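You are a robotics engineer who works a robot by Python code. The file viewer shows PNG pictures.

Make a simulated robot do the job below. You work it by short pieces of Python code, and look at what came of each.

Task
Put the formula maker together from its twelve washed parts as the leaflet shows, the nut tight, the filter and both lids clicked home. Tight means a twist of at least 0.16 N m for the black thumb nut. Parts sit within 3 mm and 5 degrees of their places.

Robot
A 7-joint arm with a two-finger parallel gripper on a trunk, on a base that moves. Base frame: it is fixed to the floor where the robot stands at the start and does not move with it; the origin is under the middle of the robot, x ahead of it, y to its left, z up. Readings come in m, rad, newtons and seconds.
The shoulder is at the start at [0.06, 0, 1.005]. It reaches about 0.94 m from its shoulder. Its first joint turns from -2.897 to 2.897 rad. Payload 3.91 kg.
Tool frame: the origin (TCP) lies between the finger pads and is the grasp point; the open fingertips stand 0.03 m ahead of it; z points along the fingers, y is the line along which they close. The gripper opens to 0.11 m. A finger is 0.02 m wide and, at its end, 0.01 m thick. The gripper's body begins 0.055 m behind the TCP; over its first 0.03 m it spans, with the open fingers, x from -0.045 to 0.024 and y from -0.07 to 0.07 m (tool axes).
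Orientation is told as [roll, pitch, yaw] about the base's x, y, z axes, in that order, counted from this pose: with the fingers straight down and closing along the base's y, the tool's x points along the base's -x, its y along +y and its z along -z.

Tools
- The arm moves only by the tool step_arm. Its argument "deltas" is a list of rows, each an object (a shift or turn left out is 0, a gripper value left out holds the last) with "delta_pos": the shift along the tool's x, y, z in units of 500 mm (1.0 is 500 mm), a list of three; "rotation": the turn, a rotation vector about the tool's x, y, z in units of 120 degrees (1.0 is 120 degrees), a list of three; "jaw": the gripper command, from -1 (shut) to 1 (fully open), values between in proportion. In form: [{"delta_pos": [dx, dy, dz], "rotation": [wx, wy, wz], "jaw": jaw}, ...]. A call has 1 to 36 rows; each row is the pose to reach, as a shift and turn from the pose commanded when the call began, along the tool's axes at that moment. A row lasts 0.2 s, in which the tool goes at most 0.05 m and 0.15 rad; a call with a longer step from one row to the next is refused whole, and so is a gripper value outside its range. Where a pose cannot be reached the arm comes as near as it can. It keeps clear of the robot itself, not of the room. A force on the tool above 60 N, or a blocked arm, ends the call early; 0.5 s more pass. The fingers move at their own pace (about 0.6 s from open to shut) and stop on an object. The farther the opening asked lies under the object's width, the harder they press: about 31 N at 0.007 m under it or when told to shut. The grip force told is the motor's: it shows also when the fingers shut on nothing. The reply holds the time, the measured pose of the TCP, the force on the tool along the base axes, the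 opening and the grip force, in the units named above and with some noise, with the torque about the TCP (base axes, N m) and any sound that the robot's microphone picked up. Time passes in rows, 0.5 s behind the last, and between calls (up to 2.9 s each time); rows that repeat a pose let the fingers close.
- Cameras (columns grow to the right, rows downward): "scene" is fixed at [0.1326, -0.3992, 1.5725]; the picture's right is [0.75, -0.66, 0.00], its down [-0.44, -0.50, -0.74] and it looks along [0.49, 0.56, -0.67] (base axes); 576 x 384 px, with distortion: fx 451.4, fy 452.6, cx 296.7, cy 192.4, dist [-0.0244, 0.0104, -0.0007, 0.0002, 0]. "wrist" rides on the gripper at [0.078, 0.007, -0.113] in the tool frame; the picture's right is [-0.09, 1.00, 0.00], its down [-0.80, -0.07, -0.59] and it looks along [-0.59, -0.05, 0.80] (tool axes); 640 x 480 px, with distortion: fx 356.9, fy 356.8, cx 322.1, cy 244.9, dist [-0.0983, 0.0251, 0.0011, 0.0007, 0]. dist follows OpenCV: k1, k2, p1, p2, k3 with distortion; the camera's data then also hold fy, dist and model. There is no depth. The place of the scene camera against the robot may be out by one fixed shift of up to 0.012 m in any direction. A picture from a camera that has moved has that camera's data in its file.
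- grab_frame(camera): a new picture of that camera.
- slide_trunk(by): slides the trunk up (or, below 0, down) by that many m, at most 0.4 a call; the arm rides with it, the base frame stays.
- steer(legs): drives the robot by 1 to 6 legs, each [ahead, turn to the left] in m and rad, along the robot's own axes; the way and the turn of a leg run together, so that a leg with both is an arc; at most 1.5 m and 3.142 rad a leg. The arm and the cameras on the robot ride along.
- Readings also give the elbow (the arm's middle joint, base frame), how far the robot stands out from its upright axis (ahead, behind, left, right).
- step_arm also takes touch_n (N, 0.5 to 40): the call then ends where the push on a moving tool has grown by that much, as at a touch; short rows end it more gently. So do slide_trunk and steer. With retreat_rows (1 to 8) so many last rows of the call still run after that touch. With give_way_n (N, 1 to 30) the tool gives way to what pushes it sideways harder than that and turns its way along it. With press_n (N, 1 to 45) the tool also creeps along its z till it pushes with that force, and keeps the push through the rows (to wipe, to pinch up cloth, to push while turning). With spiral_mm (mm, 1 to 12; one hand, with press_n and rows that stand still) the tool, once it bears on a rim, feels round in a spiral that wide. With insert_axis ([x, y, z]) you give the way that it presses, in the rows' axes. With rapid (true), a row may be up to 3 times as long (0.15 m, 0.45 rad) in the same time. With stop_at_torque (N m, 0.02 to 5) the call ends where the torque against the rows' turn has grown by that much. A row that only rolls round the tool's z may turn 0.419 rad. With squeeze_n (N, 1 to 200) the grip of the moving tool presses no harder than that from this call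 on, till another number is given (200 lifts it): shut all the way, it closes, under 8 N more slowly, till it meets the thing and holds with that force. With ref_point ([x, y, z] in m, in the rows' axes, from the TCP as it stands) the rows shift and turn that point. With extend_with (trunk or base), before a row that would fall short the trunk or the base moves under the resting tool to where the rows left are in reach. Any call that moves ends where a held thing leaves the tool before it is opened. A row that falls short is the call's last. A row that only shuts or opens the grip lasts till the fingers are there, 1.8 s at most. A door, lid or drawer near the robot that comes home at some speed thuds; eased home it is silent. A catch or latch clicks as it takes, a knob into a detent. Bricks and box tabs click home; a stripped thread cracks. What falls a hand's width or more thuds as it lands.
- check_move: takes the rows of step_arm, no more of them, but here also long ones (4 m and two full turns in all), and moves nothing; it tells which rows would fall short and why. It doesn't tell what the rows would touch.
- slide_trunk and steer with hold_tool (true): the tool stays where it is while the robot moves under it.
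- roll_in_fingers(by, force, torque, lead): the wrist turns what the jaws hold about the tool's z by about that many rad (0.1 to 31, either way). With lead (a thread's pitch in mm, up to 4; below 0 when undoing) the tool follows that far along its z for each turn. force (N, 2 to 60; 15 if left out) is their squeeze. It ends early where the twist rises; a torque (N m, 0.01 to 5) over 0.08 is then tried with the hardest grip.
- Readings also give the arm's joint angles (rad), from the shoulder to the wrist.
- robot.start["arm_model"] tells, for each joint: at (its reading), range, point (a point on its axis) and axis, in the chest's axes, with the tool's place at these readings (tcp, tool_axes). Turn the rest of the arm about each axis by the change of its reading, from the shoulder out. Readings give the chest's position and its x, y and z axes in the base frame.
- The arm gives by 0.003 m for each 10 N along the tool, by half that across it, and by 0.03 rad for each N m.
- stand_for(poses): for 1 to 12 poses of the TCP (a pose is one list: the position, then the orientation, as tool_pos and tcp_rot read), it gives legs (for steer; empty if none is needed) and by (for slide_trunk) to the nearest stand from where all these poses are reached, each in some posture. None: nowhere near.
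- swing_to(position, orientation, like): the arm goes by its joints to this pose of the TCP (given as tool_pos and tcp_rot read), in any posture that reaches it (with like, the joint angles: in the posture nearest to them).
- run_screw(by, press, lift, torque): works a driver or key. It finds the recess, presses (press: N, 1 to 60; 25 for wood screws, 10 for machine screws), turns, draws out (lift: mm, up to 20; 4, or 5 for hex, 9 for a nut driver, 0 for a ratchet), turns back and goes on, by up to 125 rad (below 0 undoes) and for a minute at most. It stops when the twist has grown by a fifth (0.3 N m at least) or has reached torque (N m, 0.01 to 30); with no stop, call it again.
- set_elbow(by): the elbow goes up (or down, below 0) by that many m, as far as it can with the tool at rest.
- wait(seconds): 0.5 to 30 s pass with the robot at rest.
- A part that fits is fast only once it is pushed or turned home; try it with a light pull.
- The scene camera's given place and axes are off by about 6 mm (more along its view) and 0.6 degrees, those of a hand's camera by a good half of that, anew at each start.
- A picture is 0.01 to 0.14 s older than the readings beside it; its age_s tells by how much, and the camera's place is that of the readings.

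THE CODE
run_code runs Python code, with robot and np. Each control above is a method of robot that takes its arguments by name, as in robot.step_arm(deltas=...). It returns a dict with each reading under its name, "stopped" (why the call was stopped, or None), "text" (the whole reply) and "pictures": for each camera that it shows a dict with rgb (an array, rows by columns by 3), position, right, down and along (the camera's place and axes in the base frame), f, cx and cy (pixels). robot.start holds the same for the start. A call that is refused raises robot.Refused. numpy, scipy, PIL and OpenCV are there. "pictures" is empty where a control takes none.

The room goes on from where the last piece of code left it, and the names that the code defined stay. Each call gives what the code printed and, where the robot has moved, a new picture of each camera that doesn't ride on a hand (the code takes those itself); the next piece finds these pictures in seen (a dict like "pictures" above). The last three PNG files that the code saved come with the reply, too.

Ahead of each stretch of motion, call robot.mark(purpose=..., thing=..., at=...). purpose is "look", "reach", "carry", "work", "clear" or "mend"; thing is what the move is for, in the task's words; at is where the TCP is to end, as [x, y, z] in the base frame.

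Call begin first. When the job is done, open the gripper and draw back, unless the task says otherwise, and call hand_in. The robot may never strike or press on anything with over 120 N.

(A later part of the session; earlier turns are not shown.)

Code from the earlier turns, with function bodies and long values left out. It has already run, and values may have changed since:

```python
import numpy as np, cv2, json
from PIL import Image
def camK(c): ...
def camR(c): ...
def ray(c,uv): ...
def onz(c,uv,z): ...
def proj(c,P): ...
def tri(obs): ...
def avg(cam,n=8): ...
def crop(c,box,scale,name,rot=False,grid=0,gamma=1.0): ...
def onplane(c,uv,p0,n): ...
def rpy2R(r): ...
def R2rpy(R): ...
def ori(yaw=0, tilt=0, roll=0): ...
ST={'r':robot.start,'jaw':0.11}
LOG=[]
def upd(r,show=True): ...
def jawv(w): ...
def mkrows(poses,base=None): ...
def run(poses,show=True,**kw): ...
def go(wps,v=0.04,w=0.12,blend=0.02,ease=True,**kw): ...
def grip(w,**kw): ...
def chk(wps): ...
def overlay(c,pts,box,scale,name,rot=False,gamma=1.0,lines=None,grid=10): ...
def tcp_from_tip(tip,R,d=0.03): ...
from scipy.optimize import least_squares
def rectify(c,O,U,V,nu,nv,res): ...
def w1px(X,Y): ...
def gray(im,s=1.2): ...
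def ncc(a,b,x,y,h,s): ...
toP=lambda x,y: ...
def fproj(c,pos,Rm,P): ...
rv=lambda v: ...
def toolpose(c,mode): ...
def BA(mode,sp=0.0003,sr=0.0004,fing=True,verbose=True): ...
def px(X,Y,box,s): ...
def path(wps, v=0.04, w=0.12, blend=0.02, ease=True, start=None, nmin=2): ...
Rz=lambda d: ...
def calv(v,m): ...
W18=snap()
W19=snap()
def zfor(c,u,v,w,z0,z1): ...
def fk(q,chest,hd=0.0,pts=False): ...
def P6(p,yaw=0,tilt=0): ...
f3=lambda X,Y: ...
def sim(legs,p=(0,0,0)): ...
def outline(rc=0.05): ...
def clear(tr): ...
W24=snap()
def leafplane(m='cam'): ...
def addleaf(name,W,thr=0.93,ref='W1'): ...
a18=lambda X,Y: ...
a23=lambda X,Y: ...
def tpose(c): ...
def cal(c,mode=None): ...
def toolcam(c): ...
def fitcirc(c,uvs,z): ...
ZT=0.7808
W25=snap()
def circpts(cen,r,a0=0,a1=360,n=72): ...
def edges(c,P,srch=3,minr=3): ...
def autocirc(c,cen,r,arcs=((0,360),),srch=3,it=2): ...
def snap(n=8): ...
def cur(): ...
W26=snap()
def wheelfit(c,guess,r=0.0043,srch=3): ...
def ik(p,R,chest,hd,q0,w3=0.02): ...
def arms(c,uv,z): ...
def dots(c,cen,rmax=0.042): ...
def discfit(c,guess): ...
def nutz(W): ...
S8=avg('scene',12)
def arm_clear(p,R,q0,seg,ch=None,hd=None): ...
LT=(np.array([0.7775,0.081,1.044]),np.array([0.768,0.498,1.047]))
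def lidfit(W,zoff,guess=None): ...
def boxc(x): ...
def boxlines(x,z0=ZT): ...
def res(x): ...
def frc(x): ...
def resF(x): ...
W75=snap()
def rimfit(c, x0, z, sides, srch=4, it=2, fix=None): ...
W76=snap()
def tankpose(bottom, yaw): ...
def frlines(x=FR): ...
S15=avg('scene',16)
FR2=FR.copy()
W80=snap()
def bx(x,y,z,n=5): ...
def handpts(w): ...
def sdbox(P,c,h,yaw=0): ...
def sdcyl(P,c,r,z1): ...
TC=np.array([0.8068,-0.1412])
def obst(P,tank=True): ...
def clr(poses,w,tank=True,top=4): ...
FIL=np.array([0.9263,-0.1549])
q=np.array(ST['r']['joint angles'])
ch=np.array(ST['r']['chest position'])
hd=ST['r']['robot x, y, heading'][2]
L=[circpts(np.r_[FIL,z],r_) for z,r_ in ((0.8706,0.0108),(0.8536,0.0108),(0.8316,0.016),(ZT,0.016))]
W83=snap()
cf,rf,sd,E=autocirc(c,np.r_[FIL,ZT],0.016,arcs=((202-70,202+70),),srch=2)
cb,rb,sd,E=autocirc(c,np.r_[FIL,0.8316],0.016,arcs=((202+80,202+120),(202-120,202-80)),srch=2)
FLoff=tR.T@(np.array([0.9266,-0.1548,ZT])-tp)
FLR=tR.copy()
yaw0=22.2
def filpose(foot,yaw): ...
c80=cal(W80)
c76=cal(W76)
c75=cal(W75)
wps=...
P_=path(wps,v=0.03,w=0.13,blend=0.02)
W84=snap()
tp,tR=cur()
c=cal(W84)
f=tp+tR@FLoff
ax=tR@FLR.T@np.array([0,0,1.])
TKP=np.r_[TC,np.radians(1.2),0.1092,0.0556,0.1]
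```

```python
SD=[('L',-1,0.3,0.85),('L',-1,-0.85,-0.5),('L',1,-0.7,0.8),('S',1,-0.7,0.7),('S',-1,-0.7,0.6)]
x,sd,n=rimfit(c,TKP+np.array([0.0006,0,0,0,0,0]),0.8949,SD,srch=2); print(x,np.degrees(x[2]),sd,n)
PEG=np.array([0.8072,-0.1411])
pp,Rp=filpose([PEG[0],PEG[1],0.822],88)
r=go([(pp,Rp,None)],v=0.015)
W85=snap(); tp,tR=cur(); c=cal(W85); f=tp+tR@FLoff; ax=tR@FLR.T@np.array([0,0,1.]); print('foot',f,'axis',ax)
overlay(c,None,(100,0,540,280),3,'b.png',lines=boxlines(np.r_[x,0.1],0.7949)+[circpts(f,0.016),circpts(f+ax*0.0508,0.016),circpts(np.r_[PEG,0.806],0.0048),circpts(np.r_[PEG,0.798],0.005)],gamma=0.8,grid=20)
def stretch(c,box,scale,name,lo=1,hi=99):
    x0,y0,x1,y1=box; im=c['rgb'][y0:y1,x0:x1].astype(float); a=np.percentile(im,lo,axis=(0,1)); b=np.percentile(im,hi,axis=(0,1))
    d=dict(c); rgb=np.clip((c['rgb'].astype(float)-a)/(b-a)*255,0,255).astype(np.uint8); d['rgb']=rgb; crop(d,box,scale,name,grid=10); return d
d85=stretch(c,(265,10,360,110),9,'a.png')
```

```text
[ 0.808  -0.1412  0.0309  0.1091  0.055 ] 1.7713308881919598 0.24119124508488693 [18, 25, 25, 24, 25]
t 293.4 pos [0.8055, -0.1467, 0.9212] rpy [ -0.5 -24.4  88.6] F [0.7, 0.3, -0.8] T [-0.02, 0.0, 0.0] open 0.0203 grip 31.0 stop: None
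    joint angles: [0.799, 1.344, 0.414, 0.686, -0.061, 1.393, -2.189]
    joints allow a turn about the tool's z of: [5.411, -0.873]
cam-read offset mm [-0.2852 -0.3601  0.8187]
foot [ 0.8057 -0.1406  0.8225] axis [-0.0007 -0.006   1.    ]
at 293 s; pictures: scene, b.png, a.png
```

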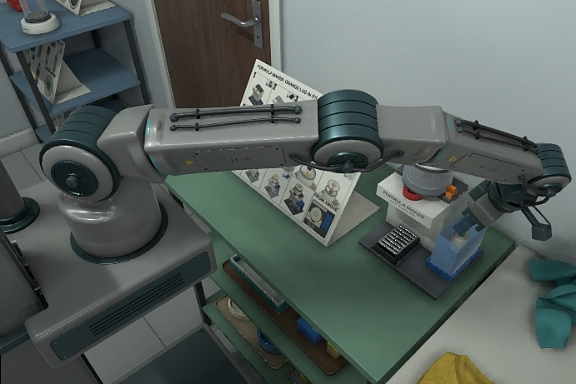

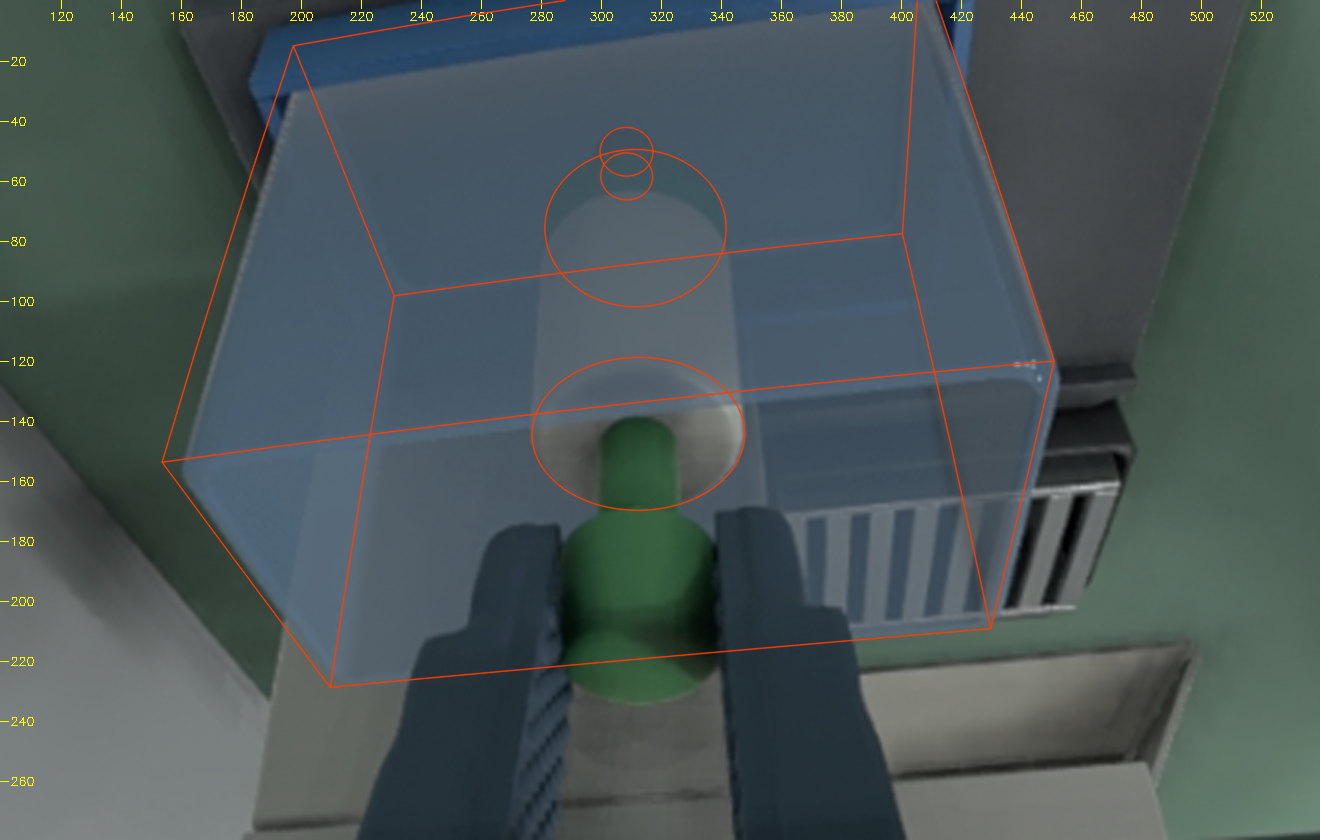

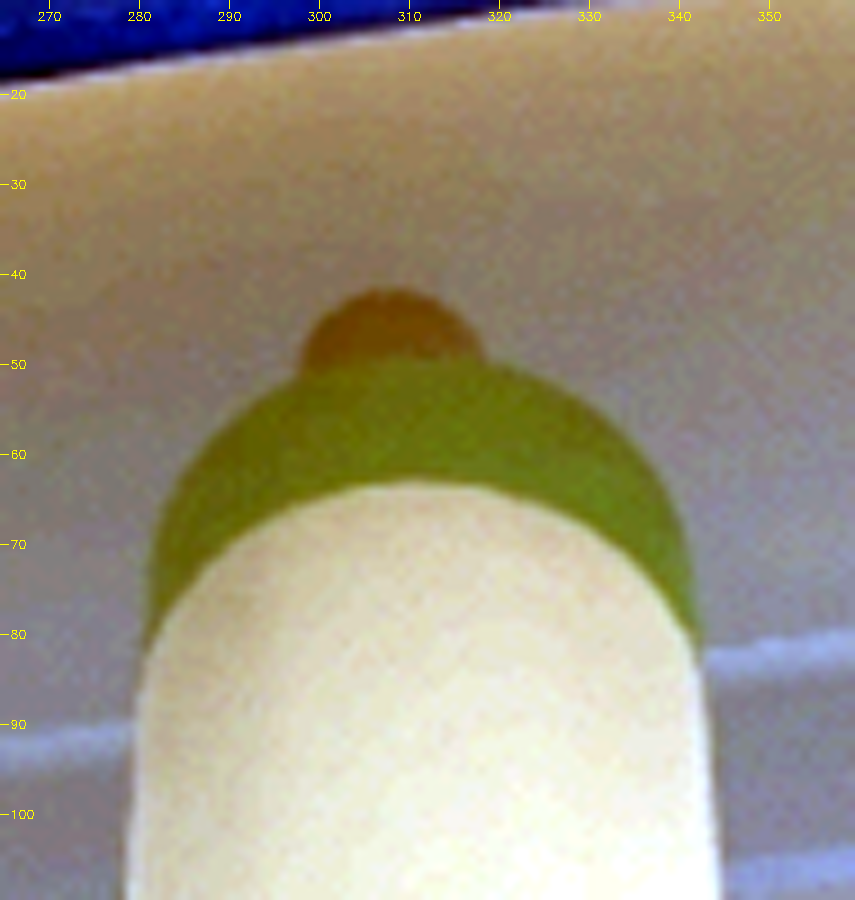

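```python
d=dict(c); 
for z in (0.797,0.798,0.799):
    print(z,autocirc(d85,np.r_[PEG[0],PEG[1]+0.0004,z],0.0059,arcs=((268-75,268+75),),srch=2)[:3])
x2,sd,n=rimfit(c,np.r_[0.8073,-0.1411,np.radians(1.3),0.1092,0.0556],0.8949,[('L',-1,0.55,0.85),('L',-1,-0.85,-0.7),('L',1,0.4,0.8),('L',1,-0.7,-0.4),('S',1,-0.7,0.7),('S',-1,-0.7,0.6)],srch=2); print(x2,np.degrees(x2[2]),sd,n)
print('peg base W80',[autocirc(c80,np.r_[0.807,-0.141,z],0.0058,arcs=((185-70,185+70),),srch=2)[:3] for z in (0.797,0.798,0.799)])
print('foot',autocirc(d85,f,0.016,arcs=((268-70,268-25),(268+25,268+70)),srch=2)[:3],f)
stretch(c80,(340,115,385,160),18,'a.png');
```

```text
0.797 (array([ 0.8074, -0.1396,  0.797 ]), np.float64(0.0059504864041012), np.float64(6.235001339161607e-05))
0.798 (array([ 0.8073, -0.1402,  0.798 ]), np.float64(0.005944573381838307), np.float64(5.488672884515316e-05))
0.799 (array([ 0.8072, -0.1408,  0.799 ]), np.float64(0.00590860764335839), np.float64(4.968940656693969e-05))
[ 0.8067 -0.1412  0.0344  0.1093  0.0554] 1.9727356726060128 0.20625310808349556 [8, 25, 25, 25, 25, 25]
peg base W80 [(array([ 0.8075, -0.1408,  0.797 ]), np.float64(0.006164232389855469), np.float64(6.230164817350311e-05)), (array([ 0.8071, -0.1409,  0.798 ]), np.float64(0.006083922923378688), np.float64(8.005809721101381e-05)), (array([ 0.8067, -0.141 ,  0.799 ]), np.float64(0.006041583876602304), np.float64(7.782293566358562e-05))]
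foot (array([ 0.8057, -0.1409,  0.8225]), np.float64(0.01587888710466402), np.float64(5.990689871036429e-05)) [ 0.8057 -0.1406  0.8225]
at 293 s; pictures: a.png
```

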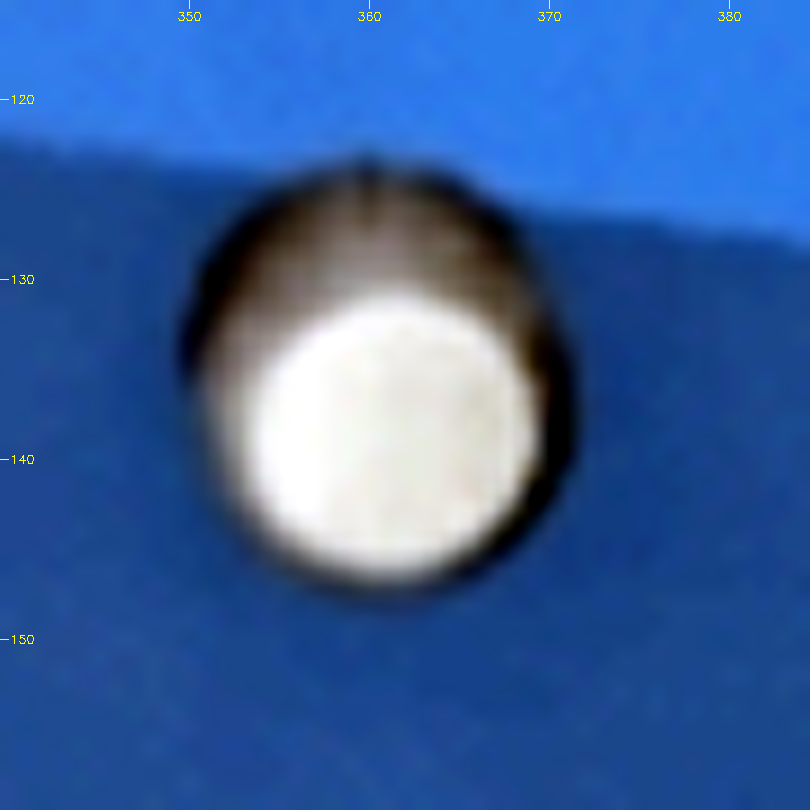

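```python
PEG=np.array([0.8072,-0.1407]); dxy=np.r_[PEG-f[:2],0]
r=go([(tp+dxy+np.array([0,0,-0.008]),tR,None),(tp+dxy+np.array([0,0,0.794-f[2]]),tR,None)],v=0.003,blend=0.002,touch_n=3)
W86=snap(); tp,tR=cur(); c=cal(W86); f=tp+tR@FLoff; ax=tR@FLR.T@np.array([0,0,1.]); print('foot',f,'axis',ax)
d86=stretch(c,(265,10,360,110),9,'a.png')
crop(c,(100,0,540,280),3,'b.png',gamma=0.8,grid=20)
```

```text
t 295.9 pos [0.8085, -0.1471, 0.9023] rpy [ -0.5 -24.4  88.6] F [-0.6, -0.5, -0.6] T [0.02, -0.01, 0.0] open 0.0203 grip 31.3 stop: stopped in row 10: the force on the tool changed by as much as was asked; the commanded pose now lies on the row's line, as far along as the tool got
    joint angles: [0.792, 1.386, 0.41, 0.649, -0.063, 1.386, -2.196]
    joints allow a turn about the tool's z of: [5.411, -0.873]
    stopped in row 10: the force on the tool changed by as much as was asked; the commanded pose now lies on the row's line, as far along as the tool got
cam-read offset mm [-1.3787  0.1768  1.2834]
foot [ 0.8081 -0.1407  0.8038] axis [ 0.0001 -0.0055  1.    ]
at 296 s; pictures: scene, a.png, b.png
```

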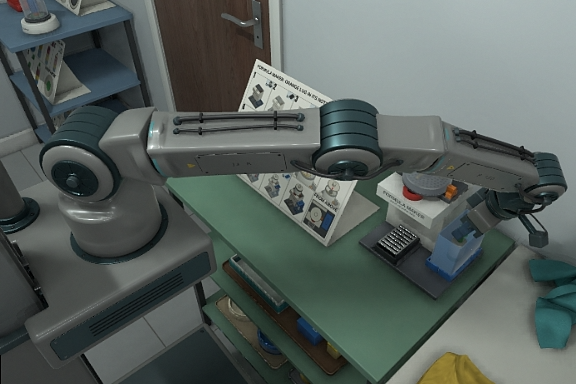

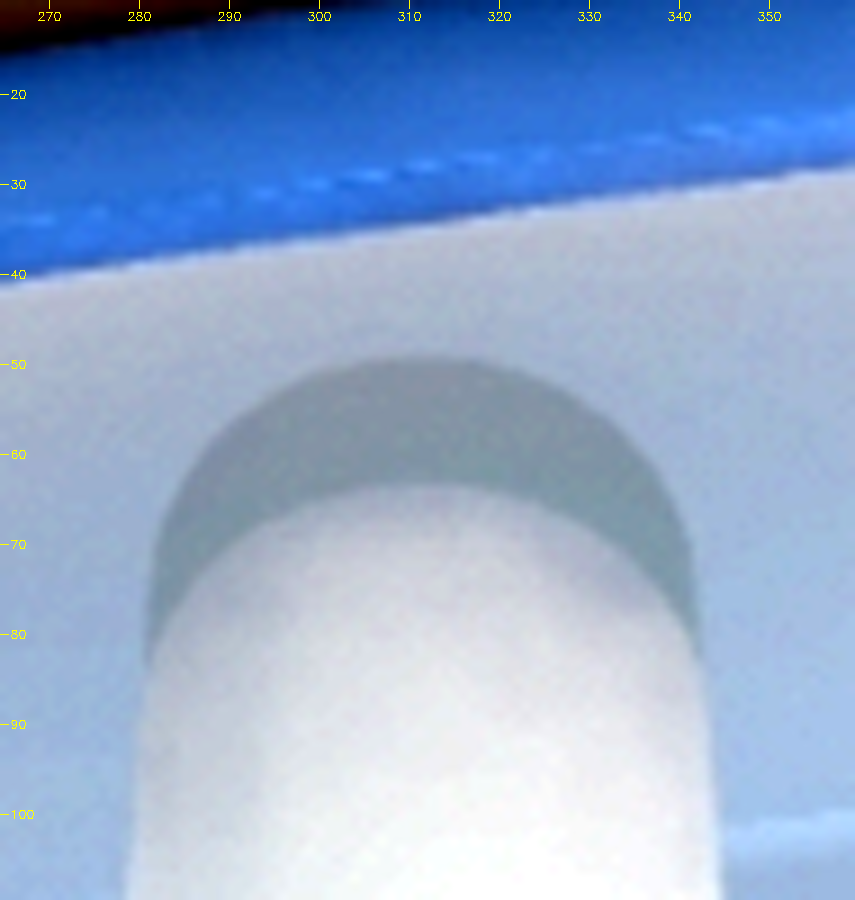

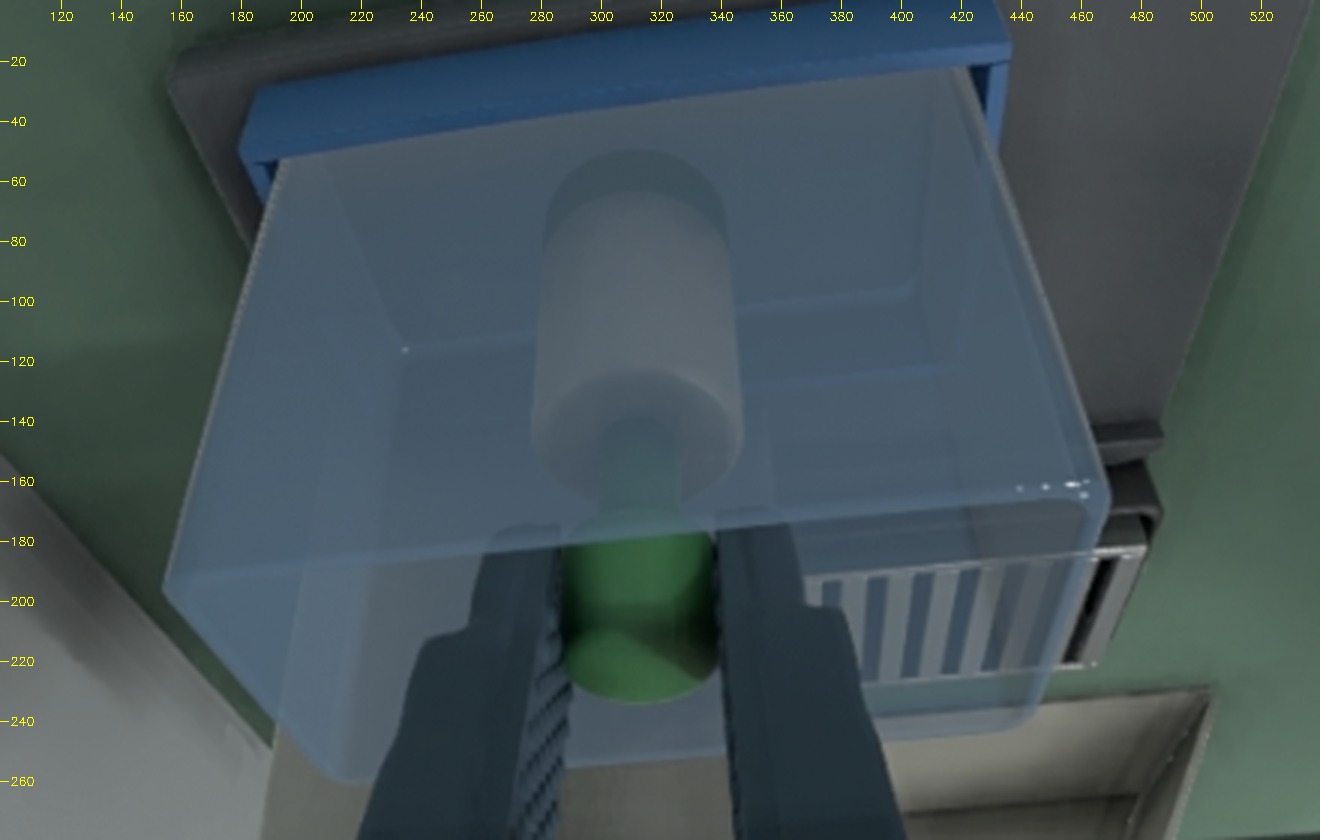

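```python
SD2=[('L',-1,0.6,0.85),('L',-1,-0.85,-0.7),('L',1,0.45,0.8),('L',1,-0.7,-0.45),('S',1,-0.7,0.7),('S',-1,-0.7,0.6)]
x3,sd,n=rimfit(c,x2,0.8949,SD2,srch=2); print(x3,np.degrees(x3[2]),sd,n)
print('foot',autocirc(d86,f,0.016,arcs=((268-70,268+70),),srch=2)[:3],f)
overlay(c,None,(130,0,500,280),3,'b.png',lines=boxlines(np.r_[x3,0.1],0.7949)+frlines(FR2)+[circpts(f,0.016)],gamma=0.8,grid=20)
print(LOG[-1])
```

```text
[ 0.8071 -0.1412  0.0332  0.1101  0.0556] 1.9014657766982246 0.2881549333048917 [0, 25, 25, 25, 25, 25]
foot (array([ 0.8079, -0.1407,  0.8038]), np.float64(0.01600897693049278), np.float64(5.743927657101248e-05)) [ 0.8081 -0.1407  0.8038]
{'stopped': "stopped in row 10: the force on the tool changed by as much as was asked; the commanded pose now lies on the row's line, as far along as the tool got", 'text': "t: 295.9\ntool_pos: [0.8085, -0.1471, 0.9023]\ntcp_rot: [-0.008, -0.425, 1.547]\nft_force: [-0.6, -0.5, -0.6]\nft_torque: [0.02, -0.01, 0.0]\nopening: 0.0203\ngrasp_force: 31.3\njoint angles: [0.792, 1.386, 0.41, 0.649, -0.063, 1.386, -2.196]\nelbow: [0.5243, -0.0481, 1.1987]\njoints allow a turn about the tool's z of: [5.411, -0.873]\ntrunk travel left (down, up): [-0.606, 0.004]\nrobot x, y, heading: [0.1915, 0.2162, -0.011]\nstands out: [0.677, 0.25, 0.258, 0.508]\nchest position: [0.1904, 0.2178, 1.162]\nchest axes: [[0.9999, -0.011, -0.0001], [0.011, 0.9999, 0.0001], [0.0001, -0.0001, 1.0]]\nstopped in row 10: the force on the tool changed by as much as was asked; the commanded pose now lies on the row's line, as far along as the tool got", 't': 295.9, 'tool_pos': [0.8085, -0.1471, 0.9023], 'tcp_rot': [-0.008, -0.425, 1.547], 'ft_force': [-0.6, -0.5, -0.6], 'ft_torque': [0.02, -0.01, 0.0], 'opening': 0.0203, 'grasp_force': 31.3, 'joint angles':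 [0.792, 1.386, 0.41, 0.649, -0.063, 1.386, -2.196], 'elbow': [0.5243, -0.0481, 1.1987], "joints allow a turn about the tool's z of": [5.411, -0.873], 'trunk travel left (down, up)': [-0.606, 0.004], 'robot x, y, heading': [0.1915, 0.2162, -0.011], 'stands out': [0.677, 0.25, 0.258, 0.508], 'chest position': [0.1904, 0.2178, 1.162], 'chest axes': [[0.9999, -0.011, -0.0001], [0.011, 0.9999, 0.0001], [0.0001, -0.0001, 1.0]], 'stopped in row 10': "the force on the tool changed by as much as was asked; the commanded pose now lies on the row's line, as far along as the tool got"}
at 296 s; pictures: b.png
```

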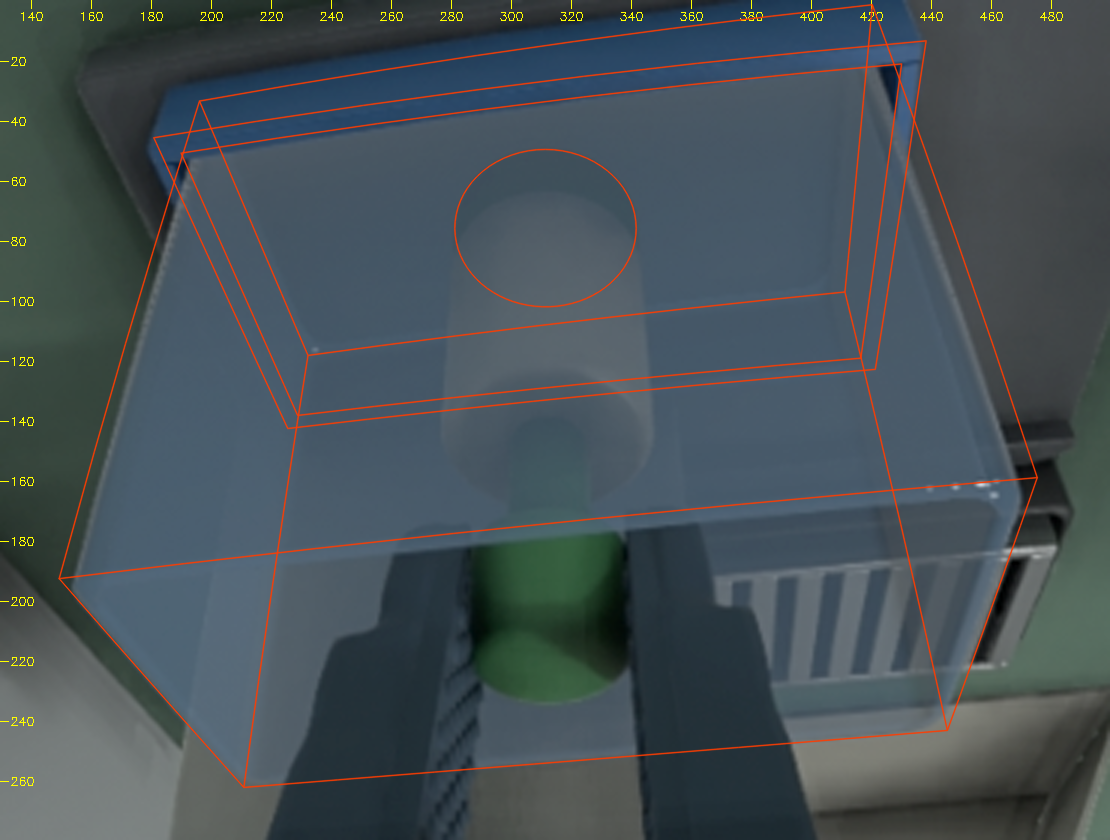

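```python
robot.mark(purpose='work',thing='filter',at=[float(tp[0]),float(tp[1]),float(tp[2]-0.006)])
poses=[(tp+np.array([-0.0005,-0.0002,-0.002*k]),tR,None) for k in range(1,11)]
r=run(poses,touch_n=16)
W87=snap(); tp,tR=cur(); c=cal(W87); f=tp+tR@FLoff; ax=tR@FLR.T@np.array([0,0,1.]); print('foot',f,'axis',ax)
overlay(c,None,(130,0,500,280),3,'b.png',lines=[circpts(f,0.016),circpts(f+ax*0.0898,0.0108)],gamma=0.8,grid=20)
```

```text
t 298.2 pos [0.8091, -0.1477, 0.8958] rpy [ -0.6 -24.4  88.8] F [-0.2, 0.9, 1.3] T [0.03, -0.07, 0.01] open 0.0203 grip 31.2 stop: stopped in row 9: the force on the tool changed by as much as was asked; the commanded pose now lies on the row's line, as far along as the tool got
    joint angles: [0.791, 1.398, 0.41, 0.635, -0.063, 1.388, -2.201]
    joints allow a turn about the tool's z of: [5.411, -0.873]
    heard: snap
    stopped in row 9: the force on the tool changed by as much as was asked; the commanded pose now lies on the row's line, as far along as the tool got
cam-read offset mm [-0.8947  0.5208  2.1546]
foot [ 0.8091 -0.1411  0.7978] axis [-0.0012 -0.0058  1.    ]
at 298 s; pictures: scene, b.png
```

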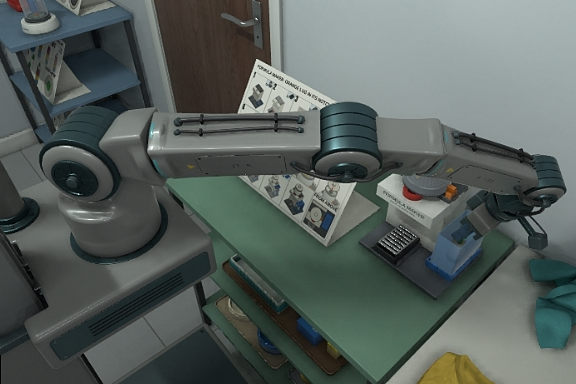

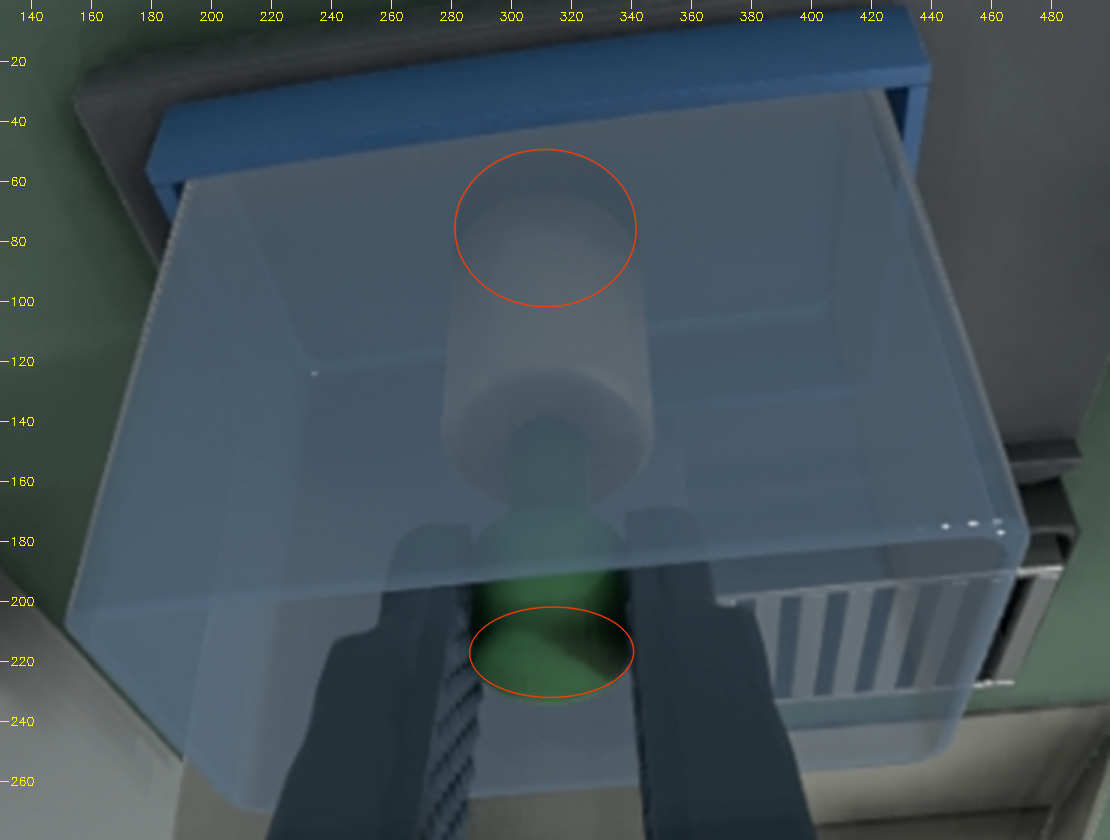

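```python
poses=[(tp+np.array([-0.0005,0,dz]),tR,None) for dz in (0.002,0.0038,0.0038,0.0038,0.0038)]
r=run(poses)
W88=snap(); tp8,tR8=cur(); c=cal(W88); f8=tp8+tR8@FLoff; print('foot',f8)
a=W87['rgb'][0:280,130:500].astype(float); b_=W88['rgb'][0:280,130:500].astype(float)
Image.fromarray(cv2.resize(np.clip(128+4*(b_-a),0,255).astype(np.uint8),None,fx=3,fy=3)).save('a.png')
crop(c,(130,0,500,280),3,'b.png',gamma=0.8,grid=20)
```

```text
t 299.2 pos [0.8073, -0.1479, 0.8994] rpy [ -0.5 -24.4  88.6] F [0.4, 0.8, 0.2] T [0.0, 0.02, 0.02] open 0.0203 grip 30.8 stop: None
    mean force: [0.06, 0.69, -1.43]
    joint angles: [0.792, 1.391, 0.41, 0.646, -0.063, 1.386, -2.199]
    joints allow a turn about the tool's z of: [5.411, -0.873]
cam-read offset mm [-0.419  -0.833  -0.1392]
foot [ 0.8073 -0.142   0.8002]
at 299 s; pictures: scene, a.png, b.png
```

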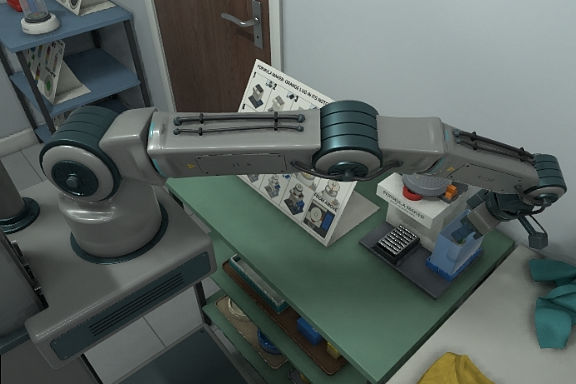

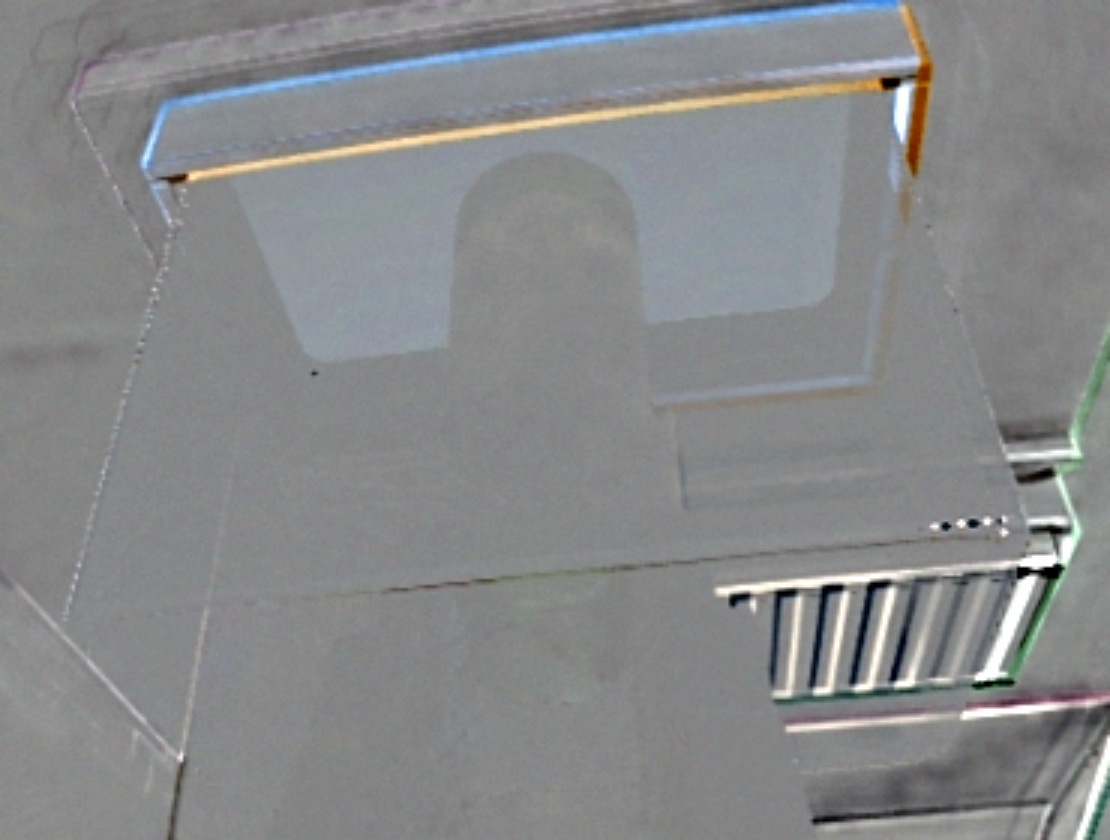

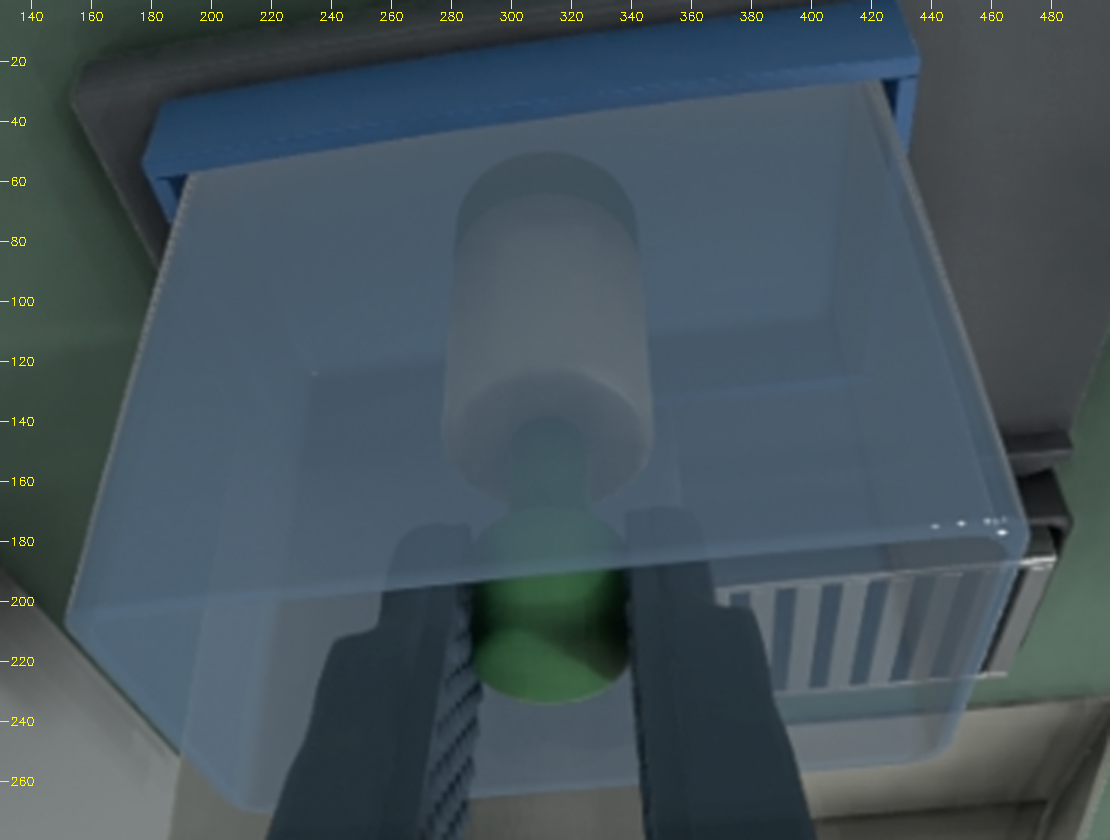

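```python
crop(W25,(435,140,540,265),8,'a.png',grid=10,gamma=0.7)
crop(W24,(225,155,300,225),12,'b.png',grid=10,gamma=0.7)
crop(W26,(440,130,600,290),6,'c.png',grid=10,gamma=0.7)
```

```text
at 299 s; pictures: a.png, b.png, c.png
```

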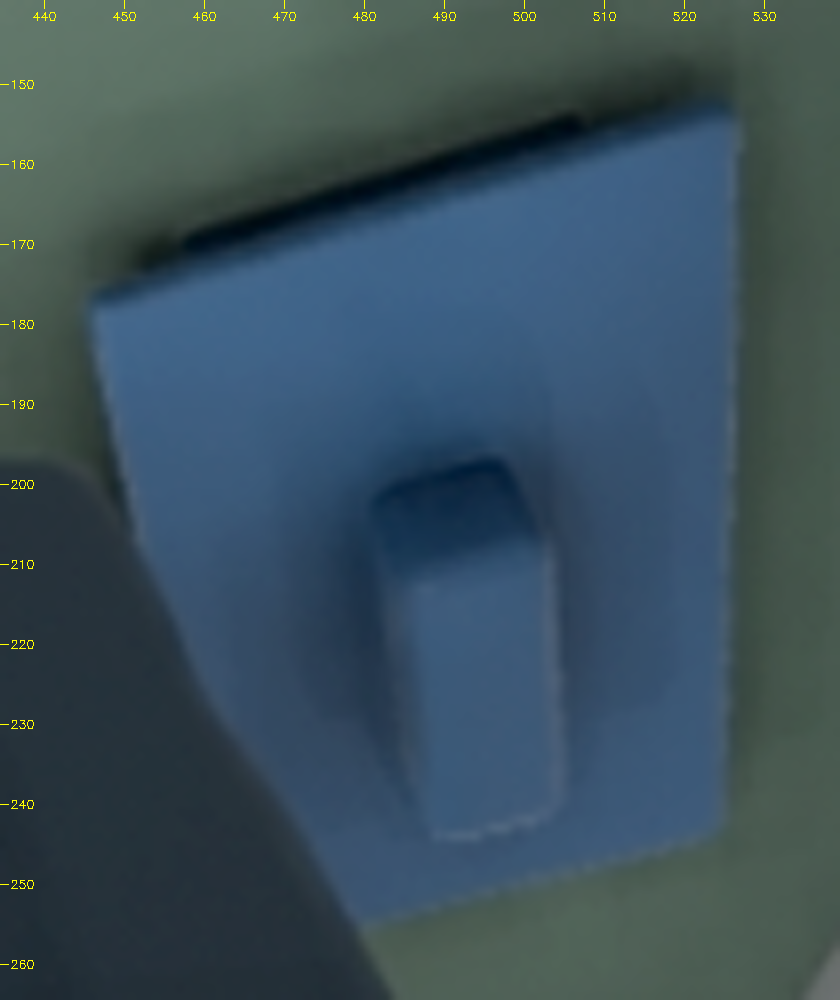

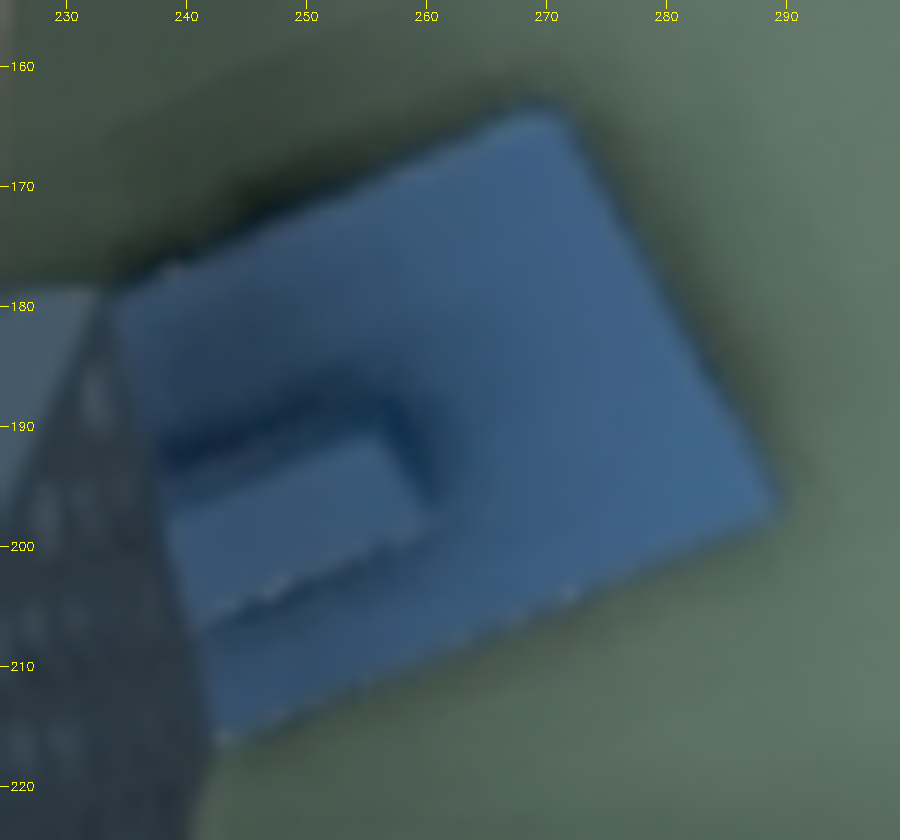

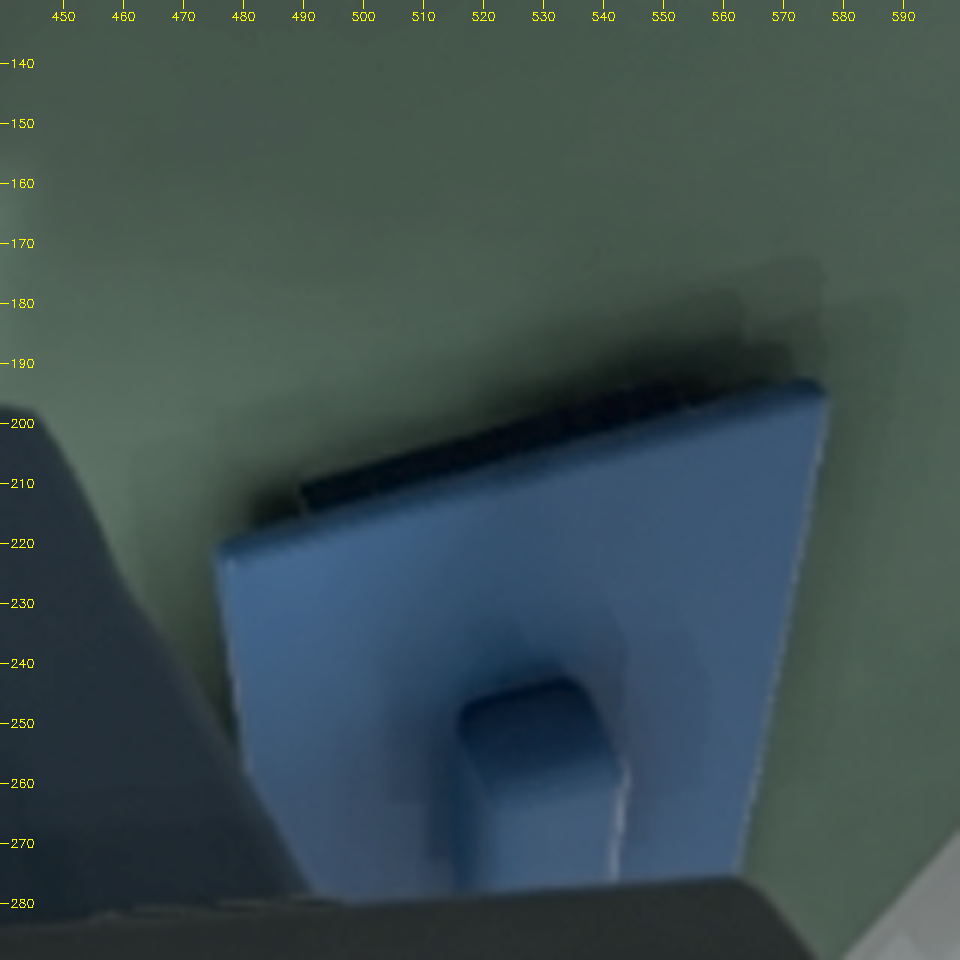

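```python
def tlc(x): # cx,cy,yaw,L,W,ztop,bl,bw,zbar
    u=np.array([np.cos(x[2]),np.sin(x[2]),0]); v=np.array([u[1],-u[0],0]); C=np.array([x[0],x[1],0])
    def B(a,b,k):
        if k==0: return C+a*x[3]/2*u+b*x[4]/2*v+[0,0,x[5]]
        return C+a*x[6]/2*u+b*x[7]/2*v+[0,0,x[8] if k==2 else x[5]]
    return B
obsT=[(W25,(445.5,178),(1,-1,0)),(W25,(527,154),(1,1,0)),(W25,(524.7,243.5),(-1,1,0)),(W25,(480.3,201.5),(1,-1,1)),(W25,(497.5,196),(1,1,1)),(W25,(485,212.5),(1,-1,2)),(W25,(503.5,206.5),(1,1,2)),(W25,(505,241),(-1,1,2)),(W25,(488.5,245.5),(-1,-1,2)),
      (W24,(270.5,163),(1,-1,0)),(W24,(290,197.5),(1,1,0)),(W24,(256,190),(1,-1,2)),(W24,(261,198.3),(1,1,2)),
      (W26,(476,223),(1,-1,0)),(W26,(577.7,195.5),(1,1,0)),(W26,(521,263),(1,-1,2)),(W26,(544,257),(1,1,2)),
      (W19,(502,140.5),(1,1,0))]
CC={id(w):cal(w) for w,_,_ in obsT}
def resT(x):
    B=tlc(x); return np.concatenate([proj(CC[id(w)],B(*k))[0]-np.array(uv) for w,uv,k in obsT])
s=least_squares(resT,[0.875,0.455,np.radians(108),0.11,0.056,0.792,0.04,0.014,0.806]); TL=s.x; print(TL,np.degrees(TL[2])); print(resT(TL).round(1))
yl=np.degrees(TL[2])-90
for tilt in (0,6):
    R=ori(yl,tilt); p=np.r_[TL[:2],TL[5]+0.029]; print('pick',clr([(p,R)],0.06),arm_clear(p,R,q,LT))
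    R=ori(91.2,tilt); p=np.r_[TC,0.899+0.029]; print('place',clr([(p,R)],0.045,tank=False))
print('across',clr([(np.r_[TC,0.928],ori(1.2))],0.014,tank=False))
```

```text
[0.8869 0.4474 1.9119 0.1095 0.0556 0.7914 0.0429 0.0135 0.8043] 109.54625938747553
[-0.4  1.6 -1.2  0.4  0.   0.6 -1.1 -0.6 -0.4 -0.3 -0.6  0.8 -0.6  1.5
 -0.3 -0.2 -0.4 -0.3  0.3  0.1  0.2 -0.7 -0.4  0.2 -0.4 -0.2  0.8  0.1
  1.  -1.   1.2 -1.1  1.1 -0.8 -0.5  0.5]
pick [(('wrist', 'wall'), np.float64(7.4)), (('block', 'wall'), np.float64(24.6)), (('rail', 'wall'), np.float64(33.4)), (('finger', 'wall'), np.float64(51.2))] (array([-0.36,  1.34, -0.  ,  0.9 ,  0.  ,  0.9 , -0.01]), np.float64(0.0), np.float64(0.059), array([0.606, 0.346, 1.212]), array([0.887, 0.447, 1.025]))
place [(('block', 'lug'), np.float64(5.0)), (('block', 'tub'), np.float64(10.2)), (('rail', 'lug'), np.float64(15.4)), (('wrist', 'tub'), np.float64(16.2))]
pick [(('wrist', 'wall'), np.float64(25.1)), (('wrist', 'leaf'), np.float64(27.2)), (('block', 'wall'), np.float64(30.3)), (('rail', 'wall'), np.float64(39.0))] (array([-0.36,  1.28, -0.  ,  1.05,  0.  ,  0.71, -0.01]), np.float64(0.0), np.float64(0.053), array([0.603, 0.345, 1.237]), array([0.867, 0.44 , 1.024]))
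place [(('block', 'lug'), np.float64(9.5)), (('block', 'tub'), np.float64(16.2)), (('rail', 'lug'), np.float64(21.6)), (('finger', 'body'), np.float64(23.0))]
across [(('rail', 'tub'), np.float64(-1.8)), (('rail', 'lug'), np.float64(5.0)), (('finger', 'body'), np.float64(15.5)), (('wrist', 'tub'), np.float64(16.2))]
at 299 s; pictures: none, as the robot has not moved
```

```python
S18=avg('scene',12); s=cal(S18)
def armpts(r): 
    q=np.array(r['joint angles']); return fk(q,np.array(r['chest position']),r['robot x, y, heading'][2],True)
def draw_arm(S,r,box,scale,name):
    s=cal(S); p,R,Pq=armpts(r); a=(Pq[5]-Pq[4]); a/=np.linalg.norm(a); n=np.cross(a,R[:,2]); n/=np.linalg.norm(n); up=np.cross(n,a); up*=np.sign(up[2])
    L=[np.linspace(Pq[4],Pq[5],5)]
    for dd in (0.06,0.115,0.17):
        o=Pq[5]-a*dd; L.append(np.array([o+sn*0.035*n+su*0.04*up for sn,su in ((1,1),(1,-1),(-1,-1),(-1,1),(1,1))]))
    t=np.linspace(0,6.283,30)
    for sg in (1,-1): L.append(Pq[5]+sg*0.045*n+0.04*(np.outer(np.cos(t),a)+np.outer(np.sin(t),up)))
    overlay(s,None,box,scale,name,lines=L,gamma=0.8)
draw_arm(S18,ST['r'],(420,100,576,250),6,'a.png')
r8=[l for l in LOG if abs(l['t']-245.1)<0.05][-1]
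draw_arm(S8,r8,(330,0,500,130),6,'b.png')
r15=[l for l in LOG if abs(l['t']-277.5)<0.05][-1]
draw_arm(S15,r15,(400,50,576,220),6,'c.png')
```

```text
at 299 s; pictures: a.png, b.png, c.png
```

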